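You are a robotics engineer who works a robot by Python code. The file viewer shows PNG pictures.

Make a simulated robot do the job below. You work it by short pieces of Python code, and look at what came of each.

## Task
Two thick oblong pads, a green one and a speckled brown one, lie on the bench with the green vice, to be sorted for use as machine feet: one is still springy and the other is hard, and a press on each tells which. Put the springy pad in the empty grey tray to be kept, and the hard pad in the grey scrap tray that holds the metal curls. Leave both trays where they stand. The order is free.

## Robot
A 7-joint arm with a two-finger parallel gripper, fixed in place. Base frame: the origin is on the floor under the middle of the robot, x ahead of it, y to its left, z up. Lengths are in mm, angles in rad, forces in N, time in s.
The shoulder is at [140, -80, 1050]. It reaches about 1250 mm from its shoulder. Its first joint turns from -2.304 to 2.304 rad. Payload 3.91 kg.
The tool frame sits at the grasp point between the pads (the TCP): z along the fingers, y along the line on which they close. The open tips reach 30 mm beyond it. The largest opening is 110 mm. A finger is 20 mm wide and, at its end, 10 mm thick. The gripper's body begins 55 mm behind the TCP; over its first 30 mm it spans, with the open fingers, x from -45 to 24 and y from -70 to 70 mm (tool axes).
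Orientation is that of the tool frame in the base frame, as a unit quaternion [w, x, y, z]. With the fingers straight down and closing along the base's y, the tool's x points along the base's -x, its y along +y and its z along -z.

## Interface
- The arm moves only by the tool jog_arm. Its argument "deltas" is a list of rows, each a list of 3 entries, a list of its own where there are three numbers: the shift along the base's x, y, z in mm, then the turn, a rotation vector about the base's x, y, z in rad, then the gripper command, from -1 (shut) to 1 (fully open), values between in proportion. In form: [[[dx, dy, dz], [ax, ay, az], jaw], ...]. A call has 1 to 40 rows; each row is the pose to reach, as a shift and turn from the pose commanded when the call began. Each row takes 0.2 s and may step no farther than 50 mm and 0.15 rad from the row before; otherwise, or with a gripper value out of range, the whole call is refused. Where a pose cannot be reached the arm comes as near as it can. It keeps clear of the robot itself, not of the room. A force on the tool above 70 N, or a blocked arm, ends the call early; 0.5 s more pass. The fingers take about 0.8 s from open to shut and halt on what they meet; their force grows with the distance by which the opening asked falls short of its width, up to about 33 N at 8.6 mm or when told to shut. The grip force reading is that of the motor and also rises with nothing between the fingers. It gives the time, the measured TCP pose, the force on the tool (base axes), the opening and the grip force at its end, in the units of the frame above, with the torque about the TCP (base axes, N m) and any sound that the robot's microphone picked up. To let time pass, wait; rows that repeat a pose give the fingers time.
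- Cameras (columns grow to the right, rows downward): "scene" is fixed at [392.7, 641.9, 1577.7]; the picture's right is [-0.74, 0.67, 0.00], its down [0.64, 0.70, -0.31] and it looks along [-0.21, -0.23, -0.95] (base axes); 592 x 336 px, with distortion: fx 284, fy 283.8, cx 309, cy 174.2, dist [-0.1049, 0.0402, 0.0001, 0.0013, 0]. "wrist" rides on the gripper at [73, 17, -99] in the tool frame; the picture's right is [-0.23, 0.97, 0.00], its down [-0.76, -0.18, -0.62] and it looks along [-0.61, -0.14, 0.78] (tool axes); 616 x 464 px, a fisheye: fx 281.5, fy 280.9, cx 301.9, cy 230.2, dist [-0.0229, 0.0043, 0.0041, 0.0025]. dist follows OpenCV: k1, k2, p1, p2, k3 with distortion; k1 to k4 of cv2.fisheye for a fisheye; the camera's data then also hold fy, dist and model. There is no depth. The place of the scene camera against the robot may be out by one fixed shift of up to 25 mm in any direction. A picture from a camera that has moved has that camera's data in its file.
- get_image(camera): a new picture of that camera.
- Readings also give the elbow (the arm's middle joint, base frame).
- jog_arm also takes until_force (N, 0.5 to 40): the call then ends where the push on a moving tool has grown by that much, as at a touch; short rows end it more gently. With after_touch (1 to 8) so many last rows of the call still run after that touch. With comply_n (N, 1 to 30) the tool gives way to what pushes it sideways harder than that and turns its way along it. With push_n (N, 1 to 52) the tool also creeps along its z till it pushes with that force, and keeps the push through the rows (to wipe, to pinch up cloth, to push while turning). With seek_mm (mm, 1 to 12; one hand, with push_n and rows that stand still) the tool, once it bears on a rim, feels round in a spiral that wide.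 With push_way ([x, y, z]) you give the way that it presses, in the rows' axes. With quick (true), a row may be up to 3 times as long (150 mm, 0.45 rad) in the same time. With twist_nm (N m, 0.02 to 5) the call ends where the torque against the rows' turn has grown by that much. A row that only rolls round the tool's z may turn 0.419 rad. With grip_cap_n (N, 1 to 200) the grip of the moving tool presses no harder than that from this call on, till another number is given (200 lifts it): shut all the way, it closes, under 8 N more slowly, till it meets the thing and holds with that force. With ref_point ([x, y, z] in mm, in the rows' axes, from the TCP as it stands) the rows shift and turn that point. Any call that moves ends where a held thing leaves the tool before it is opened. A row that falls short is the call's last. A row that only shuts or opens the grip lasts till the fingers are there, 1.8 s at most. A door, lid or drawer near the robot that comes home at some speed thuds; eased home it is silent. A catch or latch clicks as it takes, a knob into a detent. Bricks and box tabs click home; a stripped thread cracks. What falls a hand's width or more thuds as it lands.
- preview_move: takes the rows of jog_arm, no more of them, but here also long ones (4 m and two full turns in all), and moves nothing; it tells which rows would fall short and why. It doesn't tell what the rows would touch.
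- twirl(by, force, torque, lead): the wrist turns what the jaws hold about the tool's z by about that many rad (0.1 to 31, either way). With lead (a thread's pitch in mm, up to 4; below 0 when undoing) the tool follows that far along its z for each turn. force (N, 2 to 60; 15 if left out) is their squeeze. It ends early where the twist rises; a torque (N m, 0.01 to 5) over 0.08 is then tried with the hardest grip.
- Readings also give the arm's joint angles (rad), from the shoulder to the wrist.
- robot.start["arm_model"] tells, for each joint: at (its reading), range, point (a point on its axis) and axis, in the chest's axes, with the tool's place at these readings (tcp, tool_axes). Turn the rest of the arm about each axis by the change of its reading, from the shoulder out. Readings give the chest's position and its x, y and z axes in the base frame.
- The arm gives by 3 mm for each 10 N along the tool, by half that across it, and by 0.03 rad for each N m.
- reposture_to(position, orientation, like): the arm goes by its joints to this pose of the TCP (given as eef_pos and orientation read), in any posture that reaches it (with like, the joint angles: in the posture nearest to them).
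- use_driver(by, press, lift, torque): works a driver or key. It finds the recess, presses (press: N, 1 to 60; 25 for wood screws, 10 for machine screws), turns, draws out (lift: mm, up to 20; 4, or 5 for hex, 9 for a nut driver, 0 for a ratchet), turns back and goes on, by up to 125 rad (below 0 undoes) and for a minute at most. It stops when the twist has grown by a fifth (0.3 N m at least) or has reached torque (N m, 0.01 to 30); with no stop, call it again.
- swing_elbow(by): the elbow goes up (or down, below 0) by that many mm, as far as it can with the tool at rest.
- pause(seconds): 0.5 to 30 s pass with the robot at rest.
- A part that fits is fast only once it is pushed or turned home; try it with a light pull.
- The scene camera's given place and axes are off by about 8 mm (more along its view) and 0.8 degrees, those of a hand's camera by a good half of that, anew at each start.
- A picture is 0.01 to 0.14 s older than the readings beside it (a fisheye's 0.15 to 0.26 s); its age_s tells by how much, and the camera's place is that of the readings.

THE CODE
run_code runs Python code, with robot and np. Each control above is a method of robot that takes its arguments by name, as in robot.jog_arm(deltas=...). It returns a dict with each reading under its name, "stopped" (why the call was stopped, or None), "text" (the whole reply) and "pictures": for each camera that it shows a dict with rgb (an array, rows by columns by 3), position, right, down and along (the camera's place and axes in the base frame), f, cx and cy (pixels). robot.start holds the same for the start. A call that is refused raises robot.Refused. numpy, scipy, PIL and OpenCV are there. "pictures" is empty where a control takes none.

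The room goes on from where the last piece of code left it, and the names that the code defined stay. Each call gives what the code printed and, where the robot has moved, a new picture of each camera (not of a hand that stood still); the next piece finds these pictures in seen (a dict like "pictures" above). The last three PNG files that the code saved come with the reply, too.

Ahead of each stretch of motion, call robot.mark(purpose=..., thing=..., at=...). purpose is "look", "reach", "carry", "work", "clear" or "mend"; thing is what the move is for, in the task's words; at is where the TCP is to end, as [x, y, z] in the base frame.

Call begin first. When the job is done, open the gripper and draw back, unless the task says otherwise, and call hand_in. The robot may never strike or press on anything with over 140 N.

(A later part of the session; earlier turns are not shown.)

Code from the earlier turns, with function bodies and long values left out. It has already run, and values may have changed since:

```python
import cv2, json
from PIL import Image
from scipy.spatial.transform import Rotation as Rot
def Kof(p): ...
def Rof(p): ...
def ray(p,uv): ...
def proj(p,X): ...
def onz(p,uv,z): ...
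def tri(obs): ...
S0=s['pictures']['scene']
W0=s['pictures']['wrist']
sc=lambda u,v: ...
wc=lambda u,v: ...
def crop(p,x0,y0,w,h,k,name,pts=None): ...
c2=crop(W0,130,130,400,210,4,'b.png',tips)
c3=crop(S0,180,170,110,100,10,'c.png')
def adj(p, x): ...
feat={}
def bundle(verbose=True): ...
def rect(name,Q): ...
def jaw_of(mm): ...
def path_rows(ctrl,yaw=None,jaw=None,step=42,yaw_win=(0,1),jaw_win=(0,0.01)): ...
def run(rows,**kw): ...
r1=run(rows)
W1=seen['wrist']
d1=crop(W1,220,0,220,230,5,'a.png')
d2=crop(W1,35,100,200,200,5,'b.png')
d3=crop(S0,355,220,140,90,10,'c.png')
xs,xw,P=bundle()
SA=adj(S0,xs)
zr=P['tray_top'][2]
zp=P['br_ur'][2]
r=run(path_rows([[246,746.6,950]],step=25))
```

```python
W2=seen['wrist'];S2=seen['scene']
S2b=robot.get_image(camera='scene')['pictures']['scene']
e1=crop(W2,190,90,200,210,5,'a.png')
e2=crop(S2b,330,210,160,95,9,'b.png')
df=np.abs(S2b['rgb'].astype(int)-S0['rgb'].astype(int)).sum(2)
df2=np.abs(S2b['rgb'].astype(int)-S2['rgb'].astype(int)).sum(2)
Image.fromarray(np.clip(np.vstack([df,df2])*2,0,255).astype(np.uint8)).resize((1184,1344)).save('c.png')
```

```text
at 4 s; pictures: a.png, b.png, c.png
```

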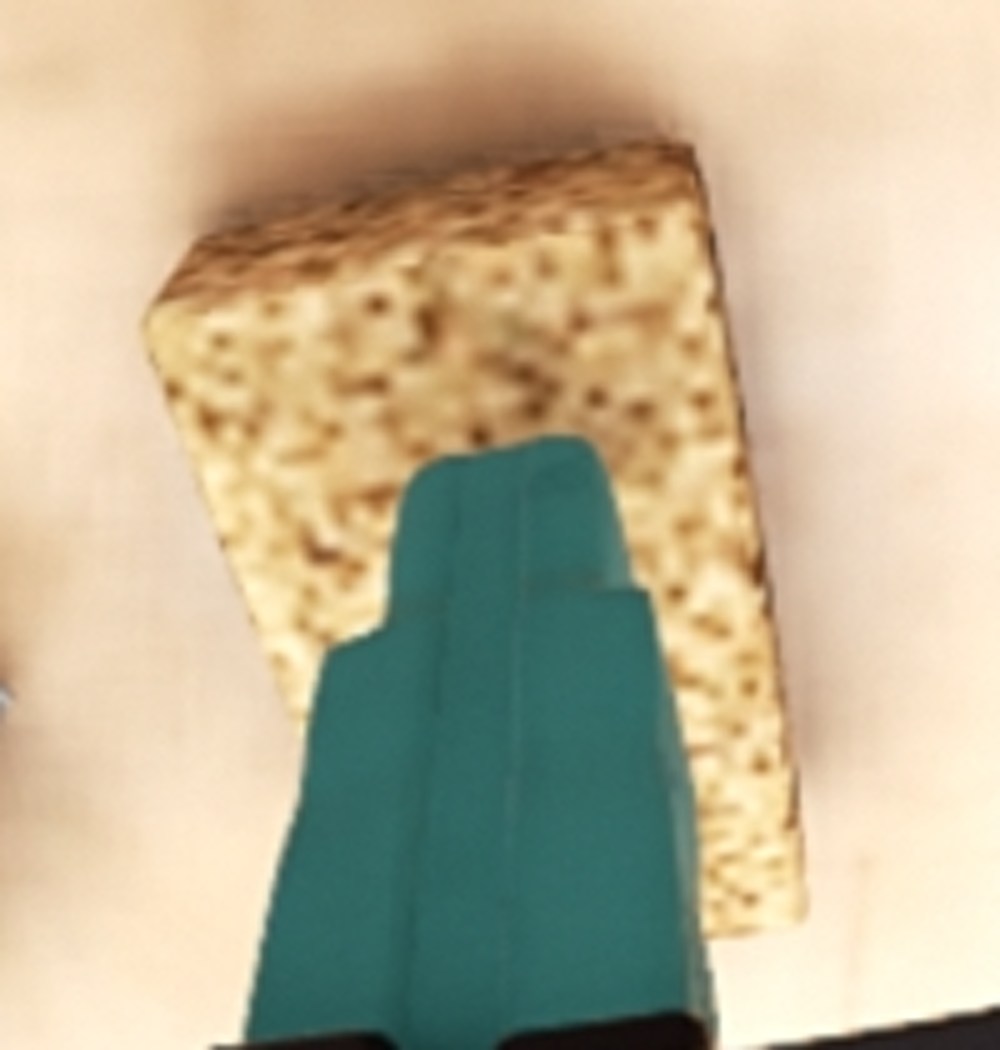

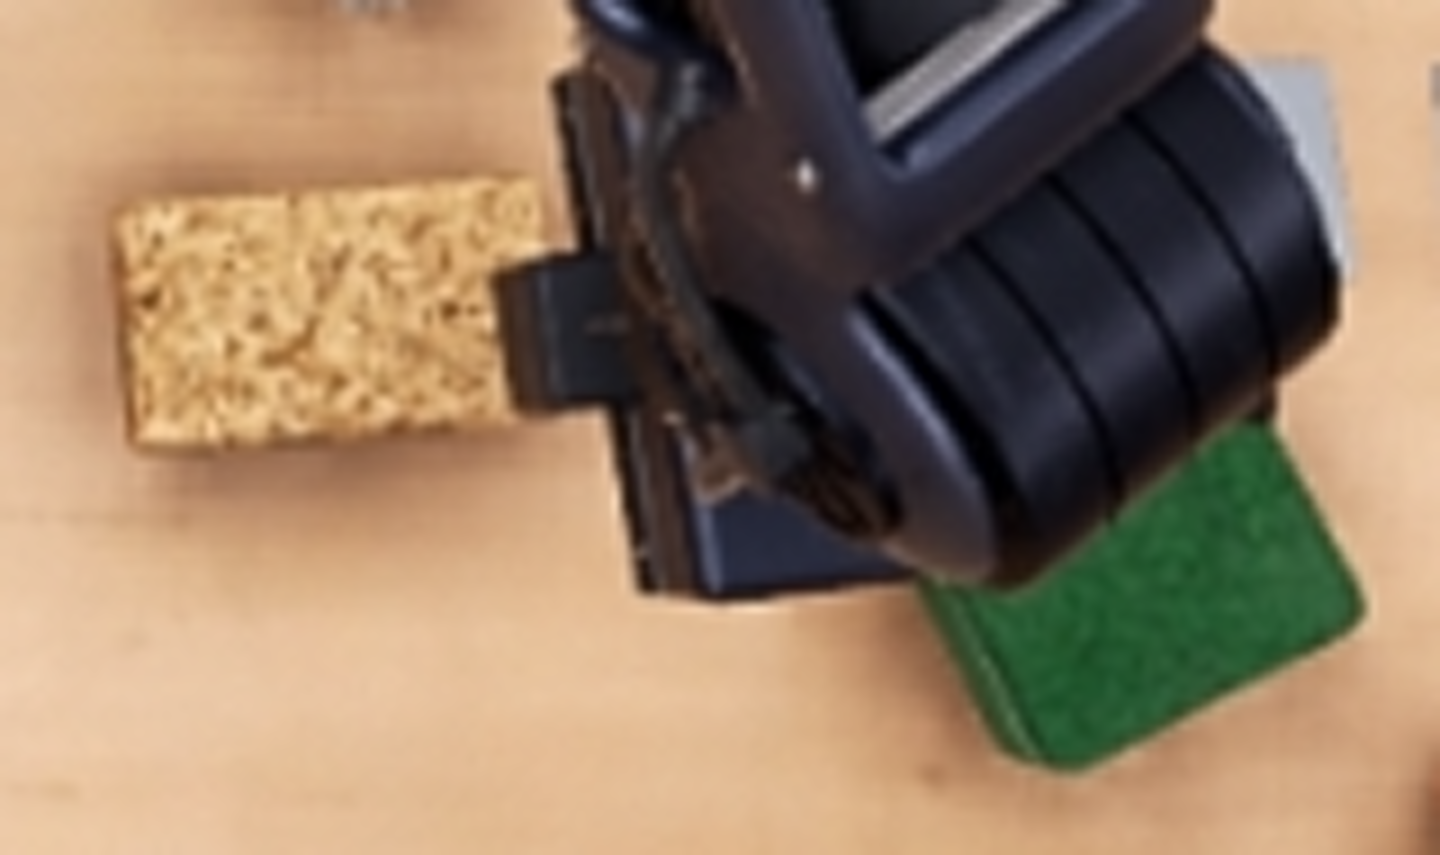

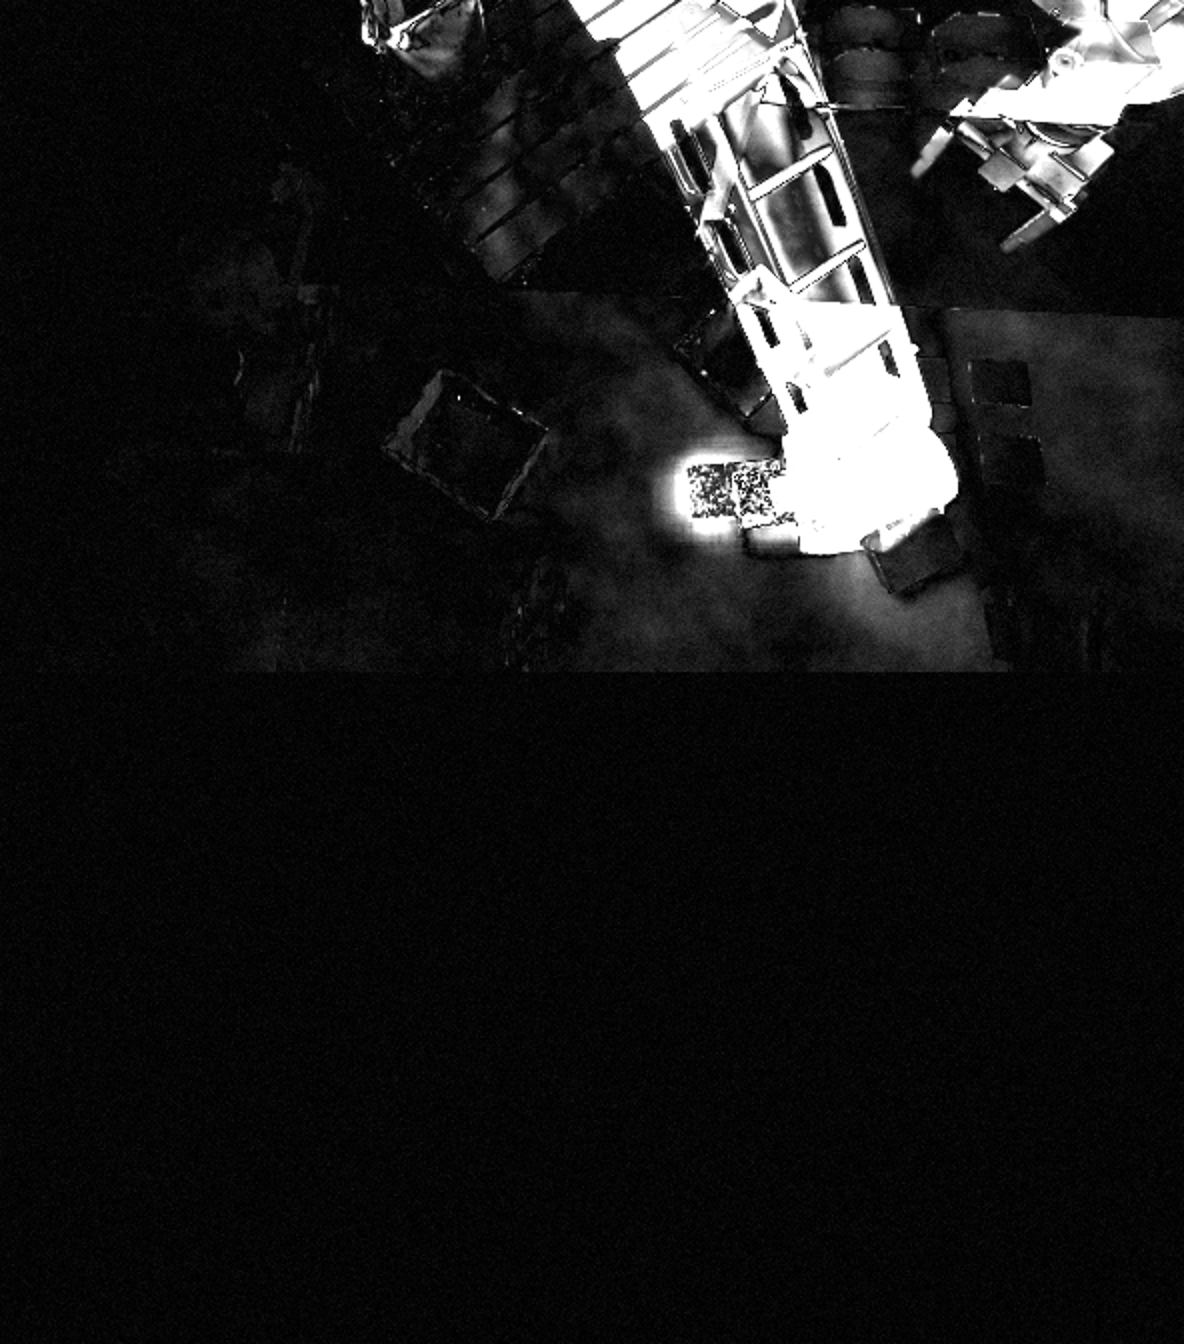

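```python
feat['b2_ur']=dict(plane='brown',obs=[(S2b,e2(535,175)),(W2,e1(138,316))],s=1)
feat['b2_ll']=dict(plane='brown',obs=[(S2b,e2(133,450)),(W2,e1(810,925))],s=1)
xs,xw,P=bundle()
SA=adj(S0,xs);zb=P['A_ul'][2];zr=P['tray_top'][2];zp=P['br_ur'][2]
WA=adj(W2,xw)
lr=onz(WA,[e1(708,195)],zp)[0];ul=onz(SA,[e2(117,206)],zp)[0]
print(ul,P['b2_ur'],lr,P['b2_ll'])
cb=rect('brown',[ul,P['b2_ur'],lr,P['b2_ll']])
print('foot',onz(WA,[e1(197,238),e1(694,138)],zb))
f2=crop(W2,0,125,205,205,5,'a.png',[P[n] for n in P if n.startswith('tray')])
```

```text
scene [-4.92 13.74  5.28] [-0.44 -0.55  0.25] wrist [ 2.51 -3.53  6.33] [ 0.22  0.01 -0.5 ] rms 1.2746064855994053 max 9.043767017815753
{'bench': (np.float64(877.1), np.float64(1.5)), 'brown': (np.float64(892.0), np.float64(6.9)), 'rim': (np.float64(926.8), np.float64(1.3))}
[304.41 644.58 891.97] [201.21 728.1  891.97] [242.37 781.21 891.97] [335.14 707.75 891.97]
brown centre [270.78 715.41 891.97] a 125.5 141.3 b 68.4 58.3
foot [[201.39 734.19 877.11]
 [240.25 782.92 877.11]]
at 4 s; pictures: a.png
```

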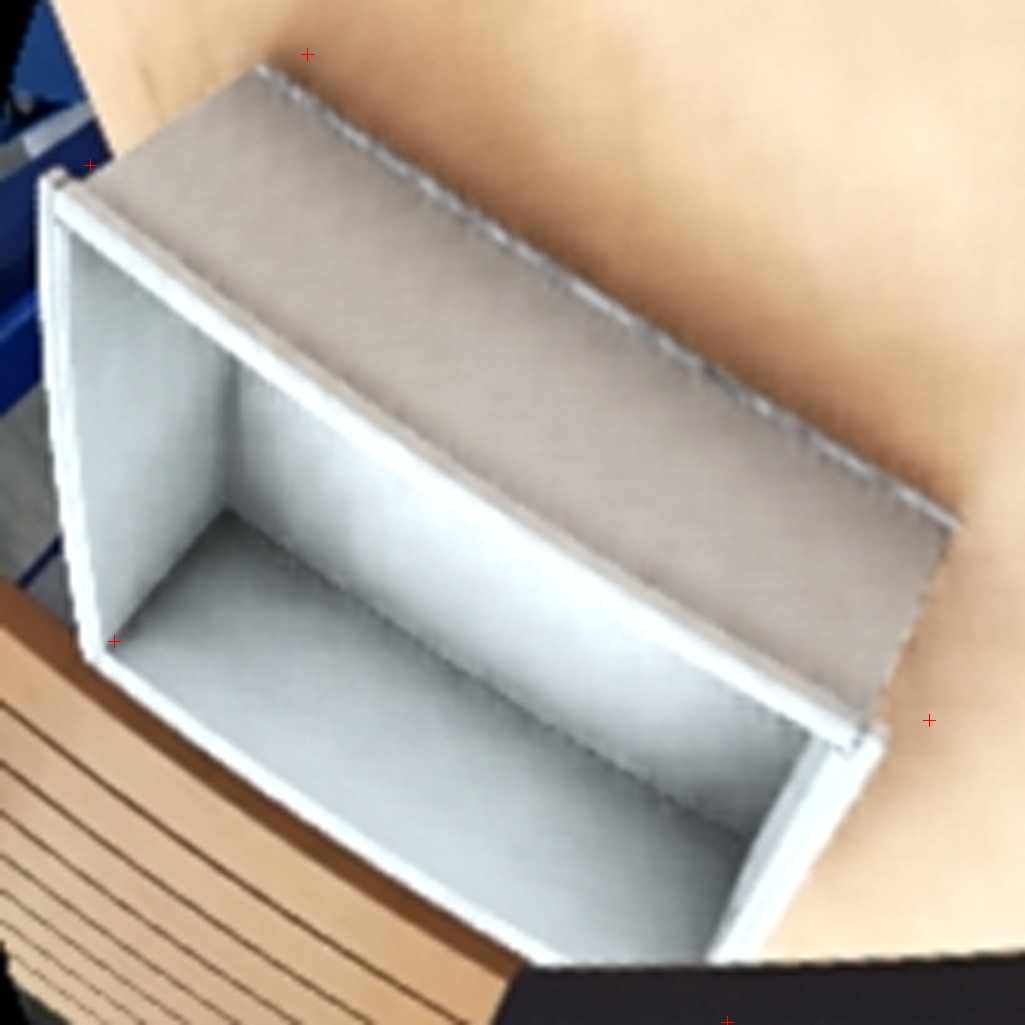

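```python
del feat['b2_ur'],feat['b2_ll']
xs,xw,P=bundle()
g=robot.get_image(camera='wrist');W3=g['pictures']['wrist'];print(g['text'],W3['age_s'],W2['age_s'],S2['age_s'],S2b['age_s'])
S3=robot.get_image(camera='scene')['pictures']['scene']
SA=adj(S0,xs);zb=P['A_ul'][2];zr=P['tray_top'][2];zp=P['br_ur'][2]
Q=onz(SA,[e2(117,206),e2(535,175),e2(133,450)],zp);print(Q)
print(onz(adj(W2,xw),[e1(138,316),e1(708,195),e1(810,925)],zp))
crop(adj(W3,xw),0,0,616,464,2,'a.png',list(Q)+[P[n] for n in P if n.startswith('tray')])
crop(S3,330,210,160,95,9,'b.png')
```

```text
scene [-5.19 13.45  6.53] [-0.45 -0.48  0.25] wrist [ 2.54 -3.63  6.23] [ 0.17  0.   -0.53] rms 0.5241222327152075 max 2.0768904758837494
{'bench': (np.float64(877.4), np.float64(1.5)), 'brown': (np.float64(904.1), np.float64(3.1)), 'rim': (np.float64(927.0), np.float64(1.3))}
taken 0.218 0.218 0.075 0.075
[[305.65 644.54 904.11]
 [220.74 712.6  904.11]
 [345.12 690.97 904.11]]
[[201.06 734.52 904.11]
 [239.02 783.29 904.11]
 [324.13 716.29 904.11]]
at 4 s; pictures: a.png, b.png
```

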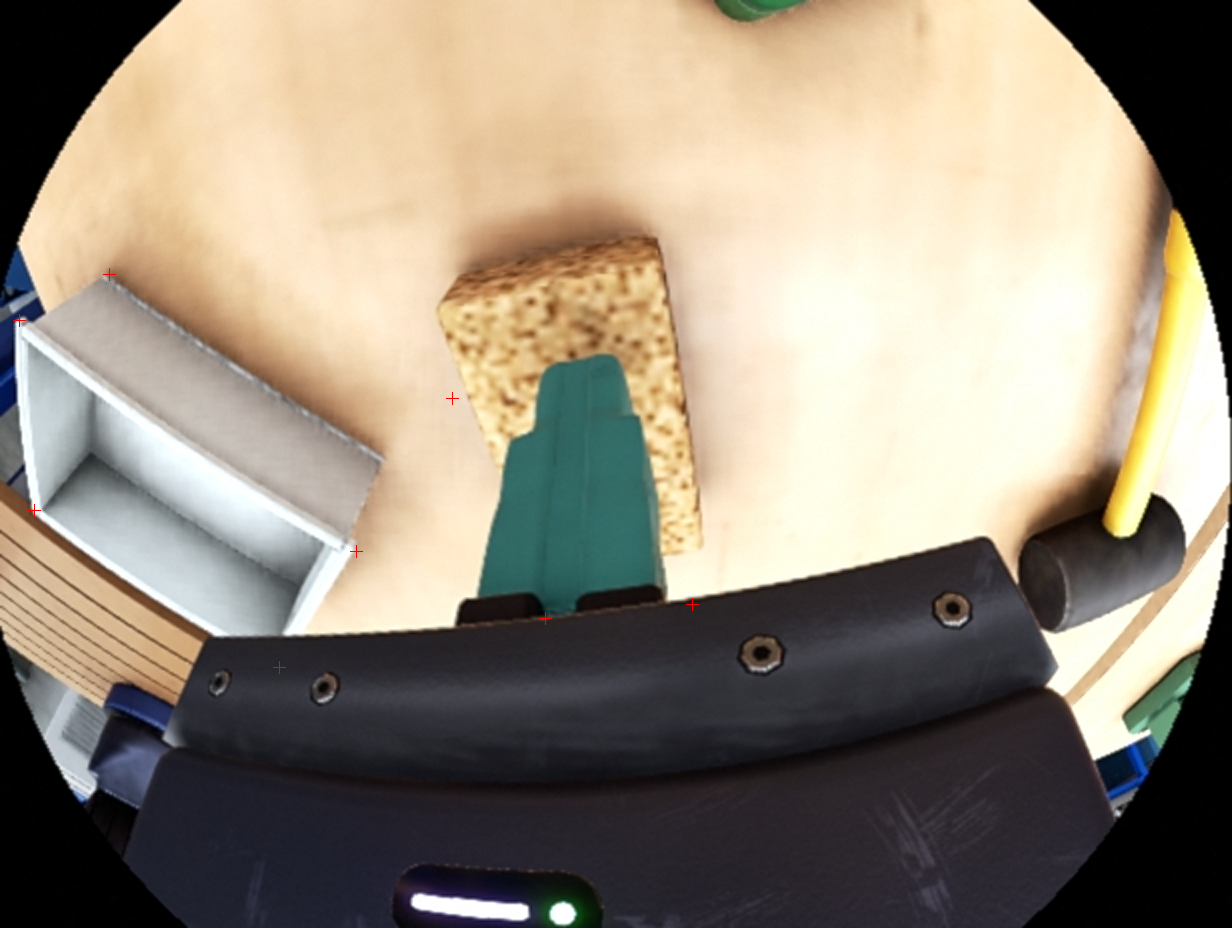

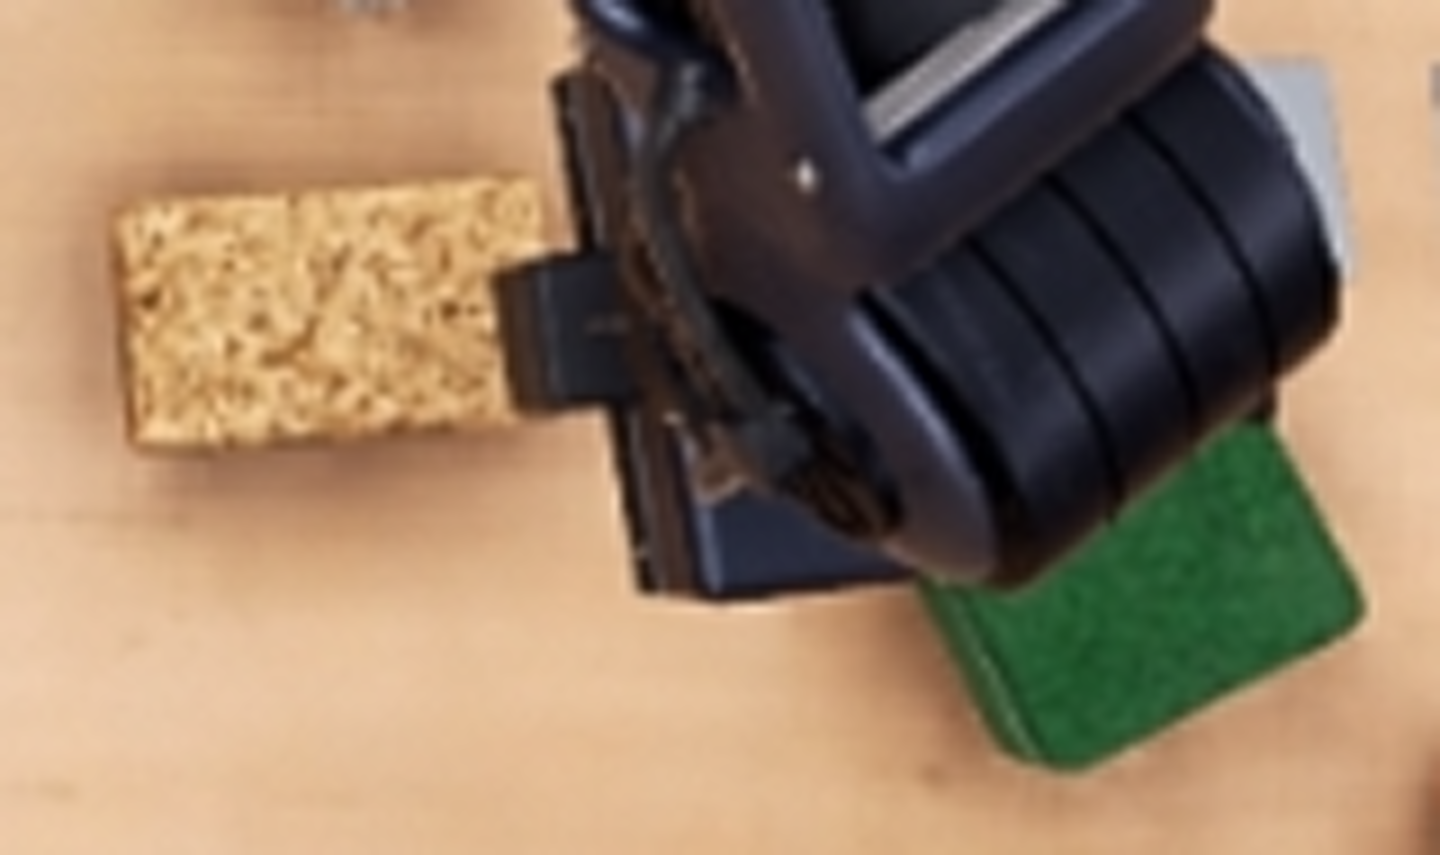

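```python
r=robot.pause(seconds=0.7);print(r['text'])
W3=robot.get_image(camera='wrist')['pictures']['wrist']
S3=robot.get_image(camera='scene')['pictures']['scene']
e1=crop(adj(W3,xw),190,130,200,210,5,'a.png',list(Q))
e2=crop(adj(S3,xs),310,200,160,95,9,'b.png',list(Q))
```

```text
clock: 5.1
eef_pos: [246.5, 747.9, 950.5]
orientation: [-0.001, 0.316, 0.949, -0.001]
wrist_force: [-0.2, 0.6, -0.2]
mean force: [0.36, 0.02, 0.07]
ft_torque: [0.0, 0.01, 0.02]
opening: 0.1
grip_force: 26.0
joint angles: [-1.461, 0.757, -0.03, 1.44, 0.028, 0.944, 2.066]
elbow: [186.3, 320.6, 1411.4]
chest position: [140.1, -0.5, 1049.2]
chest axes: [[1.0, 0.0, 0.0], [0.0, 1.0, -0.0001], [0.0, 0.0001, 1.0]]
at 5 s; pictures: scene, wrist, a.png, b.png
```

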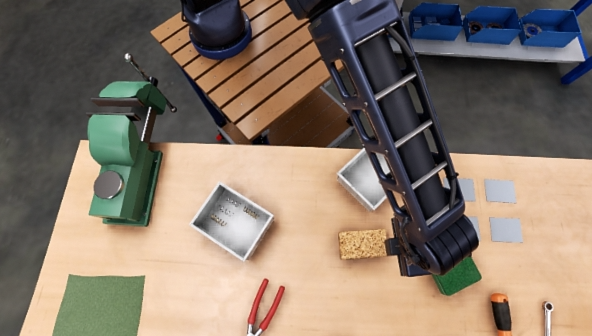

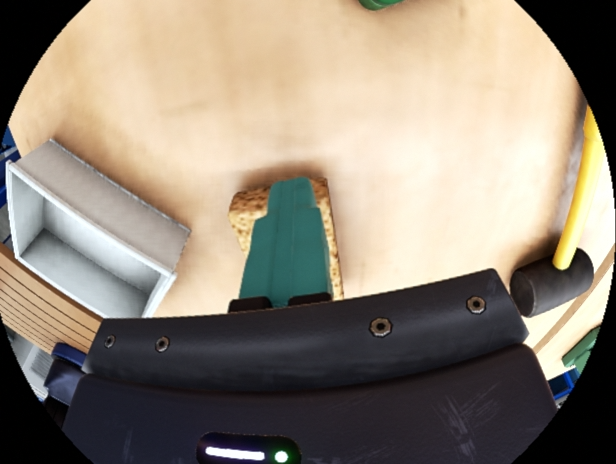

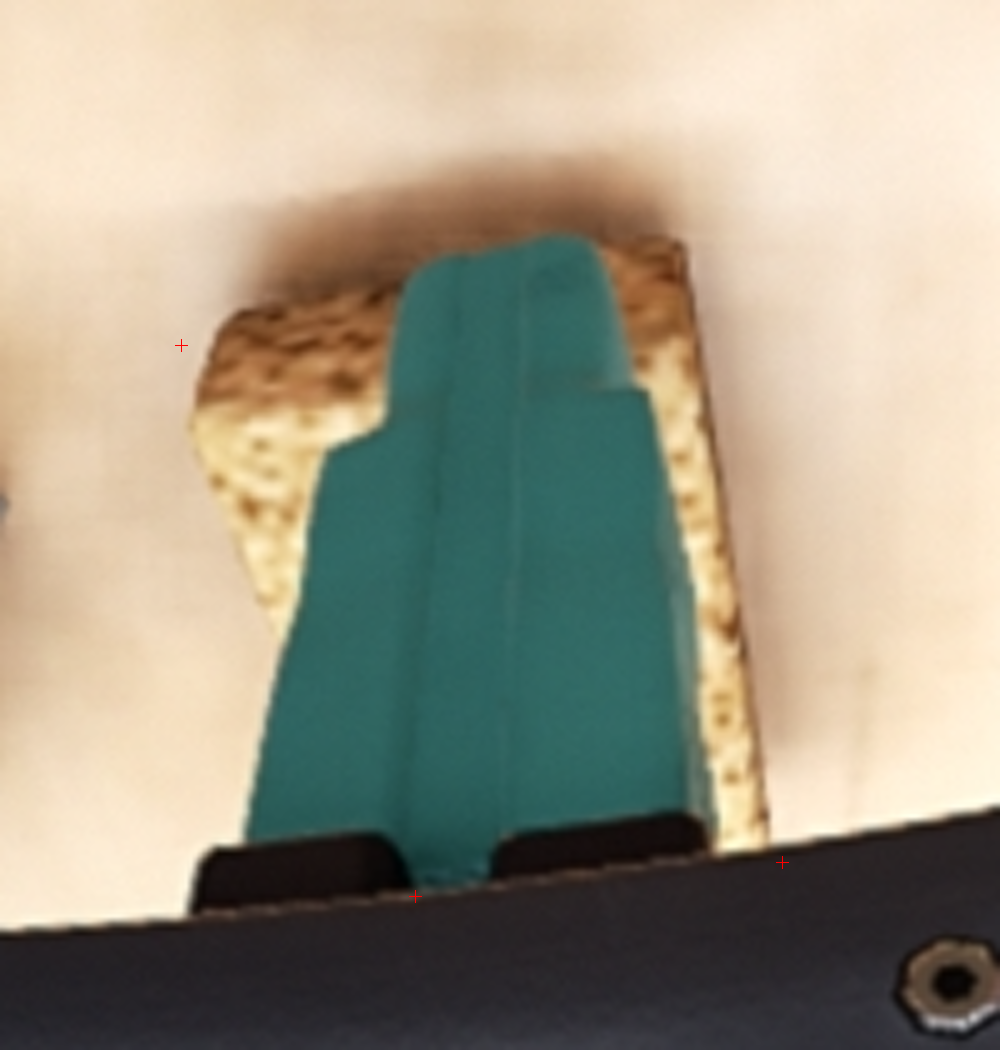

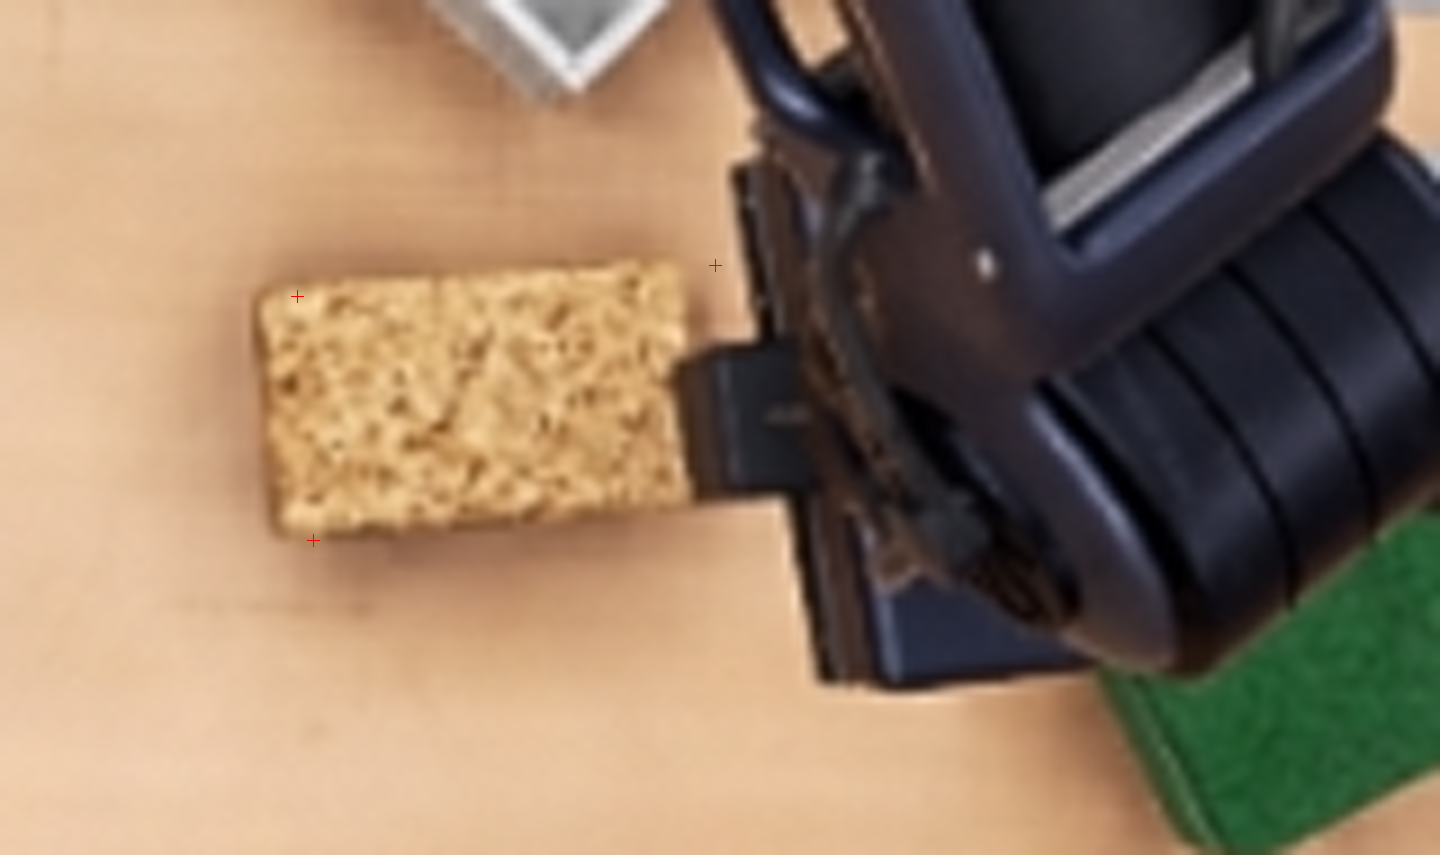

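```python
print(onz(SA,[e2(262,287),e2(680,259),e2(278,534)],zp))
print(onz(adj(W3,xw),[e1(186,424),e1(698,335)],zp),onz(adj(W3,xw),[e1(228,315),e1(686,238)],zb))
feat['b3_ur']=dict(plane='brown',obs=[(S3,e2(680,259)),(W3,e1(186,424))],s=1)
xs,xw,P=bundle()
SA=adj(S0,xs);zb=P['A_ul'][2];zr=P['tray_top'][2];zp=P['br_ur'][2]
Qb=[onz(SA,[e2(262,287)],zp)[0],P['b3_ur'],onz(adj(W3,xw),[e1(698,335)],zp)[0],onz(SA,[e2(278,534)],zp)[0]]
cb=rect('brown',Qb)
```

```text
[[310.66 636.79 904.11]
 [226.3  705.29 904.11]
 [350.55 683.95 904.11]]
[[227.21 703.18 904.11]
 [265.97 752.8  904.11]] [[227.18 702.87 877.44]
 [267.09 752.16 877.44]]
scene [-4.86 13.35  6.6 ] [-0.46 -0.5   0.23] wrist [ 2.55 -3.67  6.24] [ 0.15 -0.   -0.53] rms 0.5198446440436747 max 2.079235757724266
{'bench': (np.float64(877.6), np.float64(1.4)), 'brown': (np.float64(905.4), np.float64(2.5)), 'rim': (np.float64(927.1), np.float64(1.2))}
brown centre [288.39 694.61 905.43] a 108.7 141.0 b 62.0 50.9
at 5 s; pictures: none, as the robot has not moved
```

```python
robot.mark(purpose='reach',thing='speckled brown pad',at=[288.4,694.4,935])
r=run(path_rows([[272,715,954],[288.4,694.4,946]],yaw=np.radians(-39),step=28))
rb0=run([[[0,0,-2.0*i],[0,0,0],-1] for i in range(1,12)],until_force=2)
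```

```text
clock: 6.4
eef_pos: [288.2, 695.0, 946.5]
orientation: [-0.001, 0.333, 0.943, 0.0]
wrist_force: [-0.5, 0.9, -0.6]
ft_torque: [-0.01, 0.02, 0.0]
opening: 0.1
grip_force: 25.3
joint angles: [-1.408, 0.689, -0.04, 1.581, 0.038, 0.869, 2.032]
elbow: [202.8, 292.3, 1436.7]
joints allow a turn about the tool's z of: [1.571, -5.76]
chest position: [140.1, -0.5, 1049.2]
chest axes: [[1.0, 0.0, 0.0], [0.0, 1.0, 0.0], [0.0, 0.0, 1.0]]
clock: 8.1
eef_pos: [288.0, 693.6, 939.5]
orientation: [-0.001, 0.333, 0.943, 0.0]
wrist_force: [-0.2, 0.3, 1.3]
ft_torque: [0.0, -0.03, 0.01]
opening: 0.1
grip_force: 25.6
joint angles: [-1.408, 0.696, -0.04, 1.585, 0.038, 0.86, 2.032]
elbow: [203.1, 294.6, 1436.3]
joints allow a turn about the tool's z of: [1.571, -5.76]
chest position: [140.1, -0.6, 1049.2]
chest axes: [[1.0, 0.0, 0.0], [0.0, 1.0, 0.0], [0.0, 0.0, 1.0]]
stopped in row 6: the force on the tool changed by as much as was asked; the commanded pose now lies on the row's line, as far along as the tool got
at 8 s; pictures: scene, wrist
```

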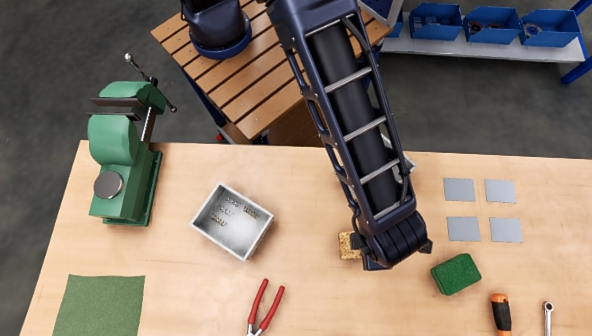

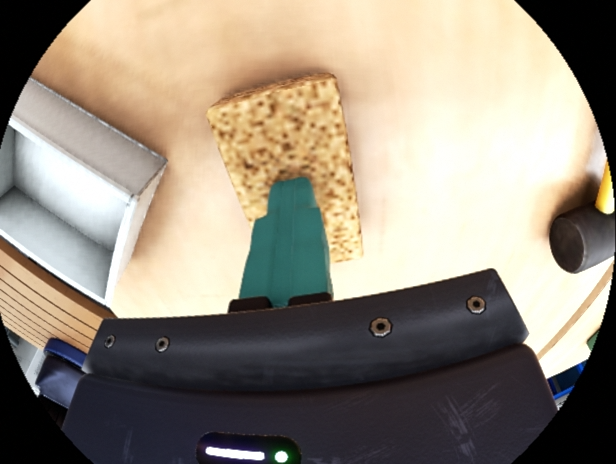

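```python
W4=seen['wrist']
robot.mark(purpose='work',thing='speckled brown pad',at=[288.2,694,933.5])
press=[[[0,0,-d],[0,0,0],-1] for d in (2,4,6,6,6)]
rb1=run(press)
```

```text
clock: 9.1
eef_pos: [288.0, 693.6, 939.5]
orientation: [0.0, 0.333, 0.943, 0.0]
wrist_force: [-0.6, -2.5, 14.0]
mean force: [-0.45, -2.27, 13.92]
ft_torque: [-0.1, -0.04, 0.0]
opening: 0.1
grip_force: 25.5
joint angles: [-1.41, 0.696, -0.042, 1.585, 0.037, 0.86, 2.032]
elbow: [205.7, 296.2, 1435.5]
joints allow a turn about the tool's z of: [1.571, -5.76]
chest position: [140.0, -0.8, 1049.2]
chest axes: [[1.0, 0.0, 0.0001], [0.0, 1.0, 0.0003], [-0.0001, -0.0003, 1.0]]
at 9 s; pictures: scene, wrist
```

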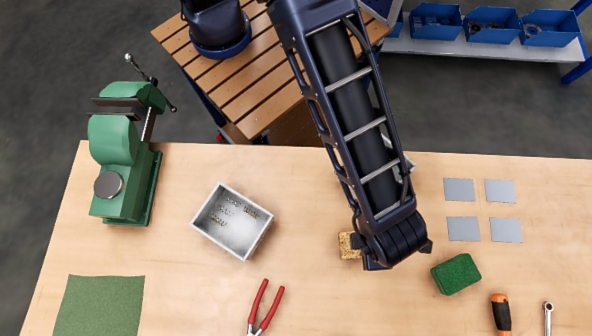

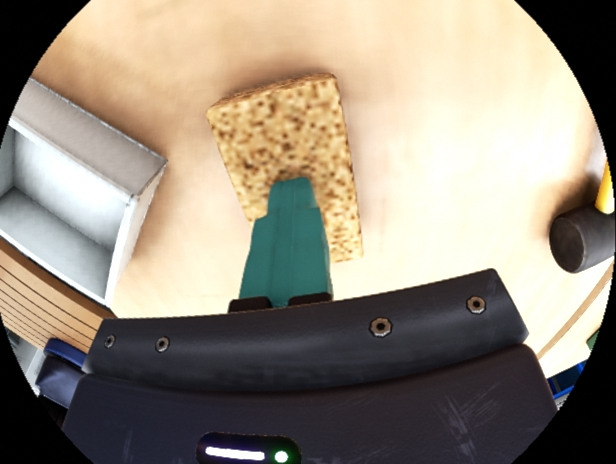

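```python
zfix={'brown':909.5}
xs,xw,P=bundle()
SA=adj(S0,xs);zb=P['A_ul'][2];zr=P['tray_top'][2];zp=P['br_ur'][2]
cg=rect('green',onz(SA,[sc(680,885),sc(888,790),sc(978,953),sc(762,1060)],zp))
goal=[float(cg[0]),float(cg[1]),962]
rows=path_rows([[286,698,985],[cg[0]+6,cg[1]-10,995],goal],yaw=np.radians(-20.5),yaw_win=(0.2,0.9))
print(len(rows),robot.preview_move(deltas=rows)['text'])
robot.mark(purpose='reach',thing='green pad',at=goal)
r=run(rows)
```

```text
scene [-3.05 13.29  6.59] [-0.49 -0.6   0.12] wrist [ 2.46 -3.61  5.76] [ 0.1   0.01 -0.58] rms 0.5478040274952117 max 2.024096508329975
{'bench': (np.float64(878.4), np.float64(1.4)), 'brown': (np.float64(909.2), np.float64(0.8)), 'rim': (np.float64(927.8), np.float64(1.2))}
green centre [178.6  888.19 909.17] a 93.4 159.3 b 66.8 70.0
10 every row is in reach
clock: 11.7
eef_pos: [179.1, 889.9, 962.6]
orientation: [0.002, 0.177, 0.984, 0.002]
wrist_force: [0.5, 0.4, -0.2]
ft_torque: [-0.01, -0.01, 0.0]
opening: 0.1
grip_force: 26.1
joint angles: [-1.52, 1.023, 0.026, 0.892, -0.026, 1.223, 1.899]
elbow: [162.6, 406.2, 1295.6]
joints allow a turn about the tool's z of: [1.222, -5.236]
chest position: [140.1, -0.5, 1049.2]
chest axes: [[1.0, 0.0, 0.0], [0.0, 1.0, -0.0001], [0.0, 0.0001, 1.0]]
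at 12 s; pictures: scene, wrist
```

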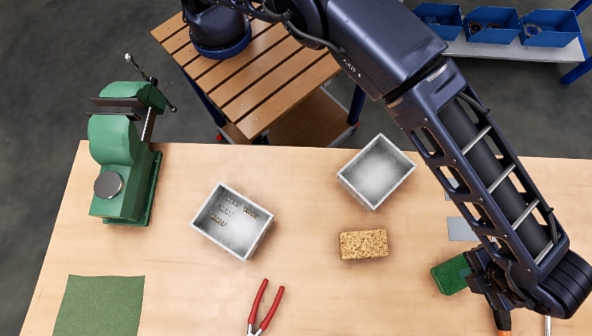

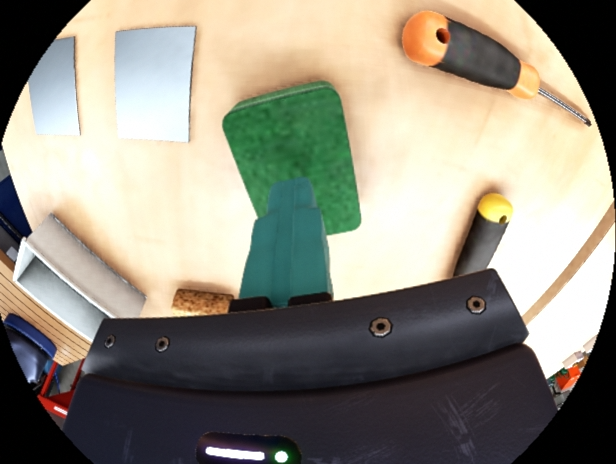

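```python
W5=seen['wrist'];S5=seen['scene']
robot.mark(purpose='reach',thing='green pad',at=[float(cg[0]),float(cg[1]),940])
rg0=run([[[0,0,-d],[0,0,0],-1] for d in [4,8,12]+list(range(14,38,2))],until_force=2)
```

```text
clock: 14.3
eef_pos: [178.2, 888.9, 940.6]
orientation: [0.0, 0.179, 0.984, 0.0]
wrist_force: [0.4, 0.9, 2.1]
ft_torque: [-0.02, 0.03, 0.01]
opening: 0.1
grip_force: 25.5
joint angles: [-1.518, 1.038, 0.026, 0.906, -0.024, 1.197, 1.899]
elbow: [162.0, 408.8, 1287.9]
joints allow a turn about the tool's z of: [1.222, -5.236]
chest position: [140.1, -0.5, 1049.2]
chest axes: [[1.0, 0.0, 0.0], [0.0, 1.0, 0.0], [0.0, 0.0, 1.0]]
stopped in row 10: the force on the tool changed by as much as was asked; the commanded pose now lies on the row's line, as far along as the tool got
at 14 s; pictures: scene, wrist
```

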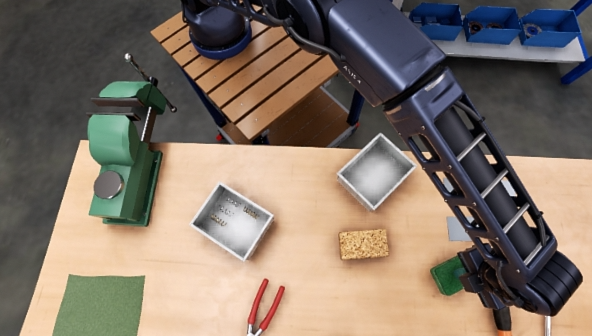

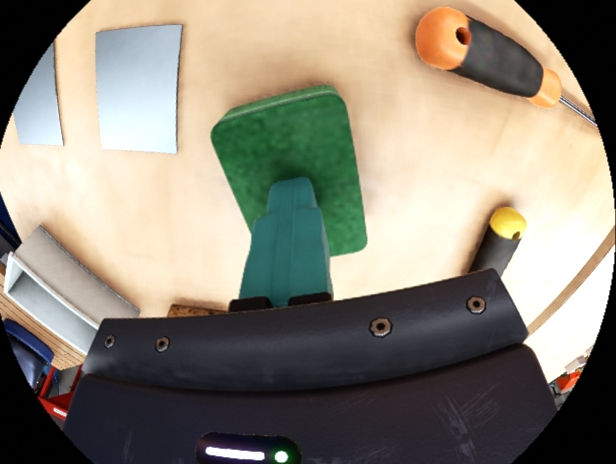

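```python
W6=seen['wrist']
robot.mark(purpose='work',thing='green pad',at=[178.4,888.5,934.6])
rg1=run(press)
```

```text
clock: 15.3
eef_pos: [177.9, 887.9, 938.1]
orientation: [0.0, 0.179, 0.984, 0.001]
wrist_force: [1.1, -0.1, 5.3]
mean force: [0.2, 0.15, 4.91]
ft_torque: [-0.01, -0.01, -0.01]
opening: 0.1
grip_force: 25.6
joint angles: [-1.52, 1.038, 0.026, 0.909, -0.024, 1.19, 1.899]
elbow: [160.7, 407.9, 1283.4]
joints allow a turn about the tool's z of: [1.222, -5.236]
chest position: [140.1, -0.7, 1049.2]
chest axes: [[1.0, 0.0, 0.0], [0.0, 1.0, 0.0001], [0.0, -0.0001, 1.0]]
at 15 s; pictures: scene, wrist
```

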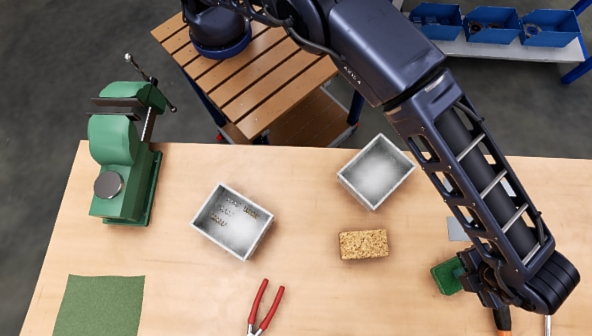

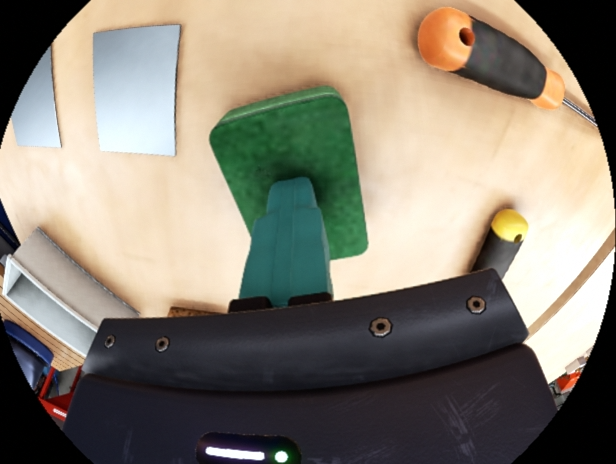

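```python
g1=crop(adj(W5,xw),200,60,190,190,5,'a.png')
g2=crop(adj(W5,xw),0,10,215,330,4,'b.png',[P[n] for n in P if n[0] in 'ABCDt'])
g3=crop(adj(S0,xs),325,122,100,100,10,'c.png',[P[n] for n in P if n[0] in 't'])
# finger profile in the tool frame
def Rtool(r): q=r['orientation'];return Rot.from_quat([q[1],q[2],q[3],q[0]]).as_matrix()
Wa=adj(W1,xw);Rt=Rtool(r1);o=Rt.T@(Wa['position']-r1['eef_pos'])
for uv in [(270,915),(440,888),(255,945),(460,925),(238,1075),(480,1035),(178,1100),(497,1040),(163,1148),(525,1148)]:
    d=Rt.T@ray(Wa,d1(*uv))[0];print(uv,o+d*(10-o[0])/d[0])
for uv in [(240,297),(331,291)]:
    d=Rt.T@ray(Wa,uv)[0];print(uv,o+d*(10-o[0])/d[0])
```

```text
(270, 915) [10.   -9.54 30.83]
(440, 888) [10.    7.57 29.32]
(255, 945) [ 10.   -10.51  25.25]
(460, 925) [10.    9.34 21.29]
(238, 1075) [10.   -9.75  3.44]
(480, 1035) [10.   10.54  2.74]
(178, 1100) [ 10.   -14.75   1.44]
(497, 1040) [10.   11.87  1.6 ]
(163, 1148) [ 10.   -15.1   -4.85]
(525, 1148) [ 10.    13.28 -12.62]
(240, 297) [ 10.   -14.26 -38.72]
(331, 291) [ 10.    13.59 -40.81]
at 15 s; pictures: a.png, b.png, c.png
```

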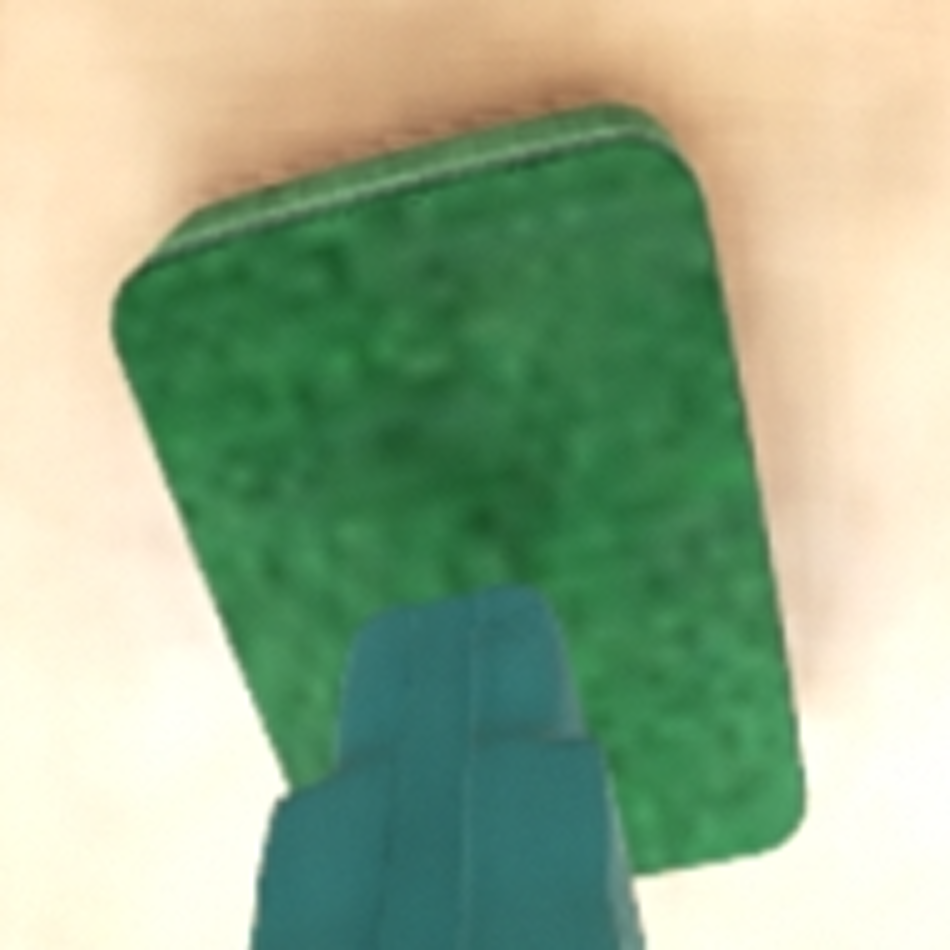

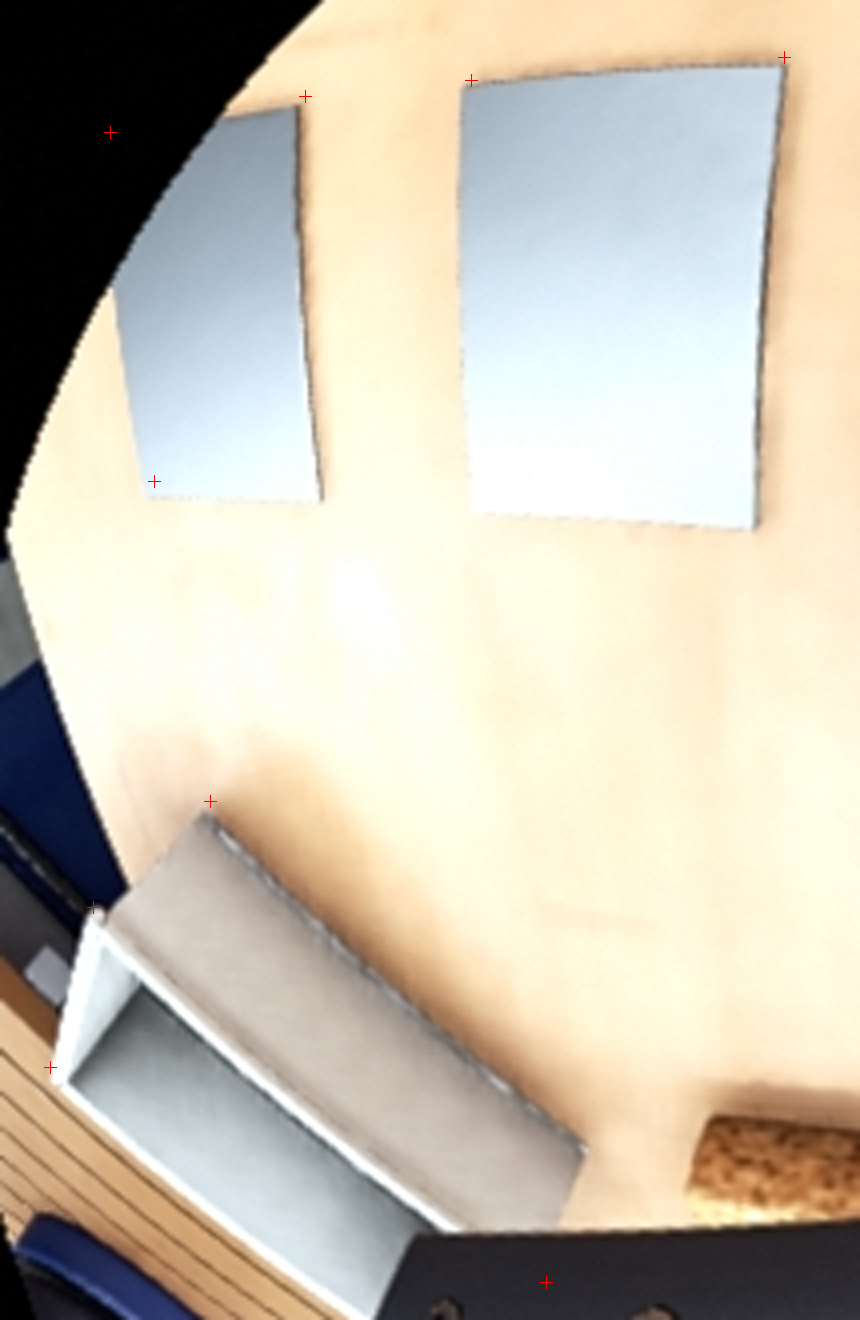

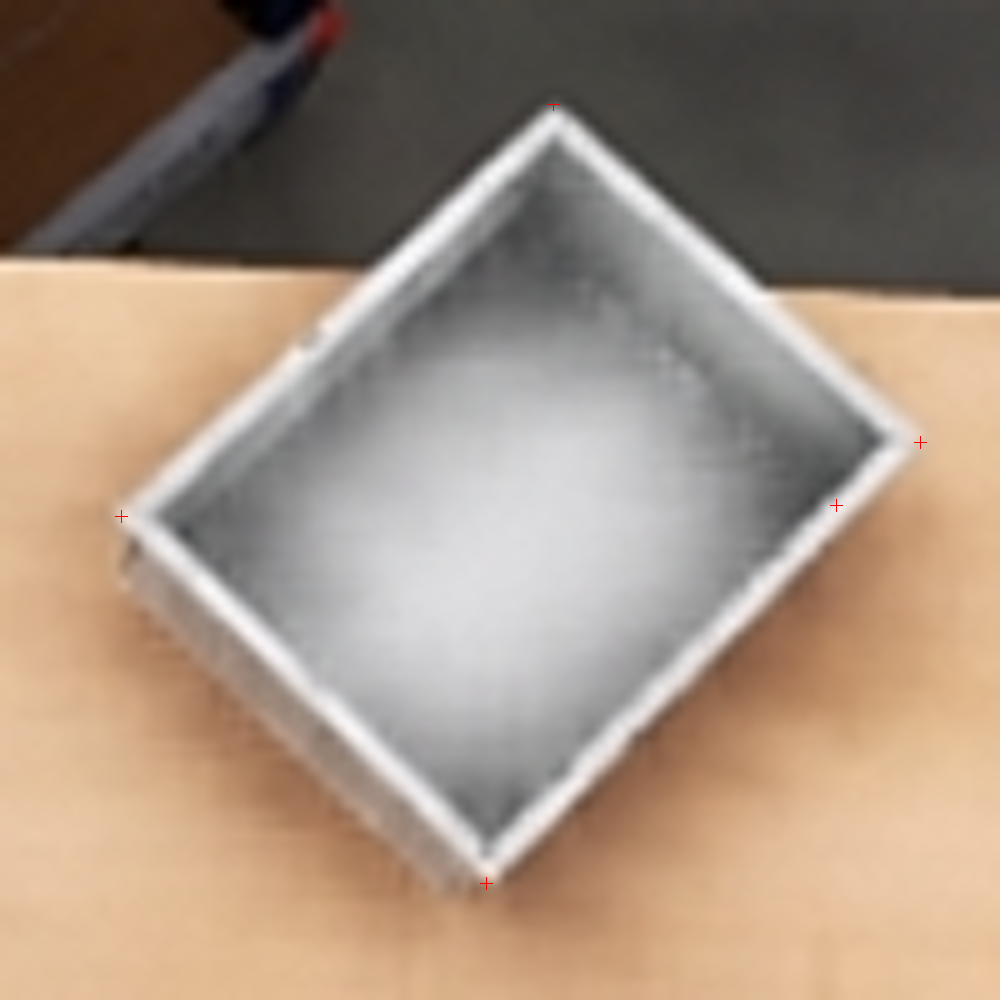

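```python
def ortho(p,c,z,yaw,half=(80,60),k=6,name=None,grid=10):
    # columns: along u=(cos yaw, sin yaw); rows: along -v
    u=np.array([np.cos(yaw),np.sin(yaw),0]);v=np.array([-np.sin(yaw),np.cos(yaw),0])
    a=(np.arange(2*half[0]*k+1))/k-half[0];b=half[1]-(np.arange(2*half[1]*k+1))/k
    A,B=np.meshgrid(a,b);X=np.array([c[0],c[1],z])+A[...,None]*u+B[...,None]*v
    uv=proj(p,X.reshape(-1,3)).reshape(A.shape+(2,)).astype(np.float32)
    im=cv2.remap(np.ascontiguousarray(p['rgb']),uv[...,0],uv[...,1],cv2.INTER_CUBIC)
    for x in range(-(half[0]//grid)*grid,half[0]+1,grid):
        for y in range(-(half[1]//grid)*grid,half[1]+1,grid):
            cv2.circle(im,((x+half[0])*k,(half[1]-y)*k),3 if x==0 or y==0 else 1,(255,0,0),-1)
    if name: Image.fromarray(im).save(name)
    return lambda px,py:np.array([c[0],c[1],z])+(px/k-half[0])*u+(half[1]-py/k)*v
o1=ortho(adj(W6,xw),cg,912.3,np.radians(-20.5),name='a.png')
o2=ortho(adj(W4,xw),cb,909.5,np.radians(-39),name='b.png')
ce=rect('empty inside',onz(SA,[g3(155,518),g3(557,143),g3(887,441),g3(488,848)],zr))
cs=rect('scrap inside',onz(SA,[c3(398,148),c3(905,458),c3(632,882),c3(128,540)],zr))
o3=ortho(adj(W1,xw),ce,zr,np.radians(1),half=(90,70),name='c.png')
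```

```text
empty inside centre [144.77 595.19 927.84] a 142.2 -178.8 b 108.1 90.9
scrap inside centre [476.77 454.31 927.84] a 143.4 106.8 b 109.3 16.8
at 15 s; pictures: a.png, b.png, c.png
```

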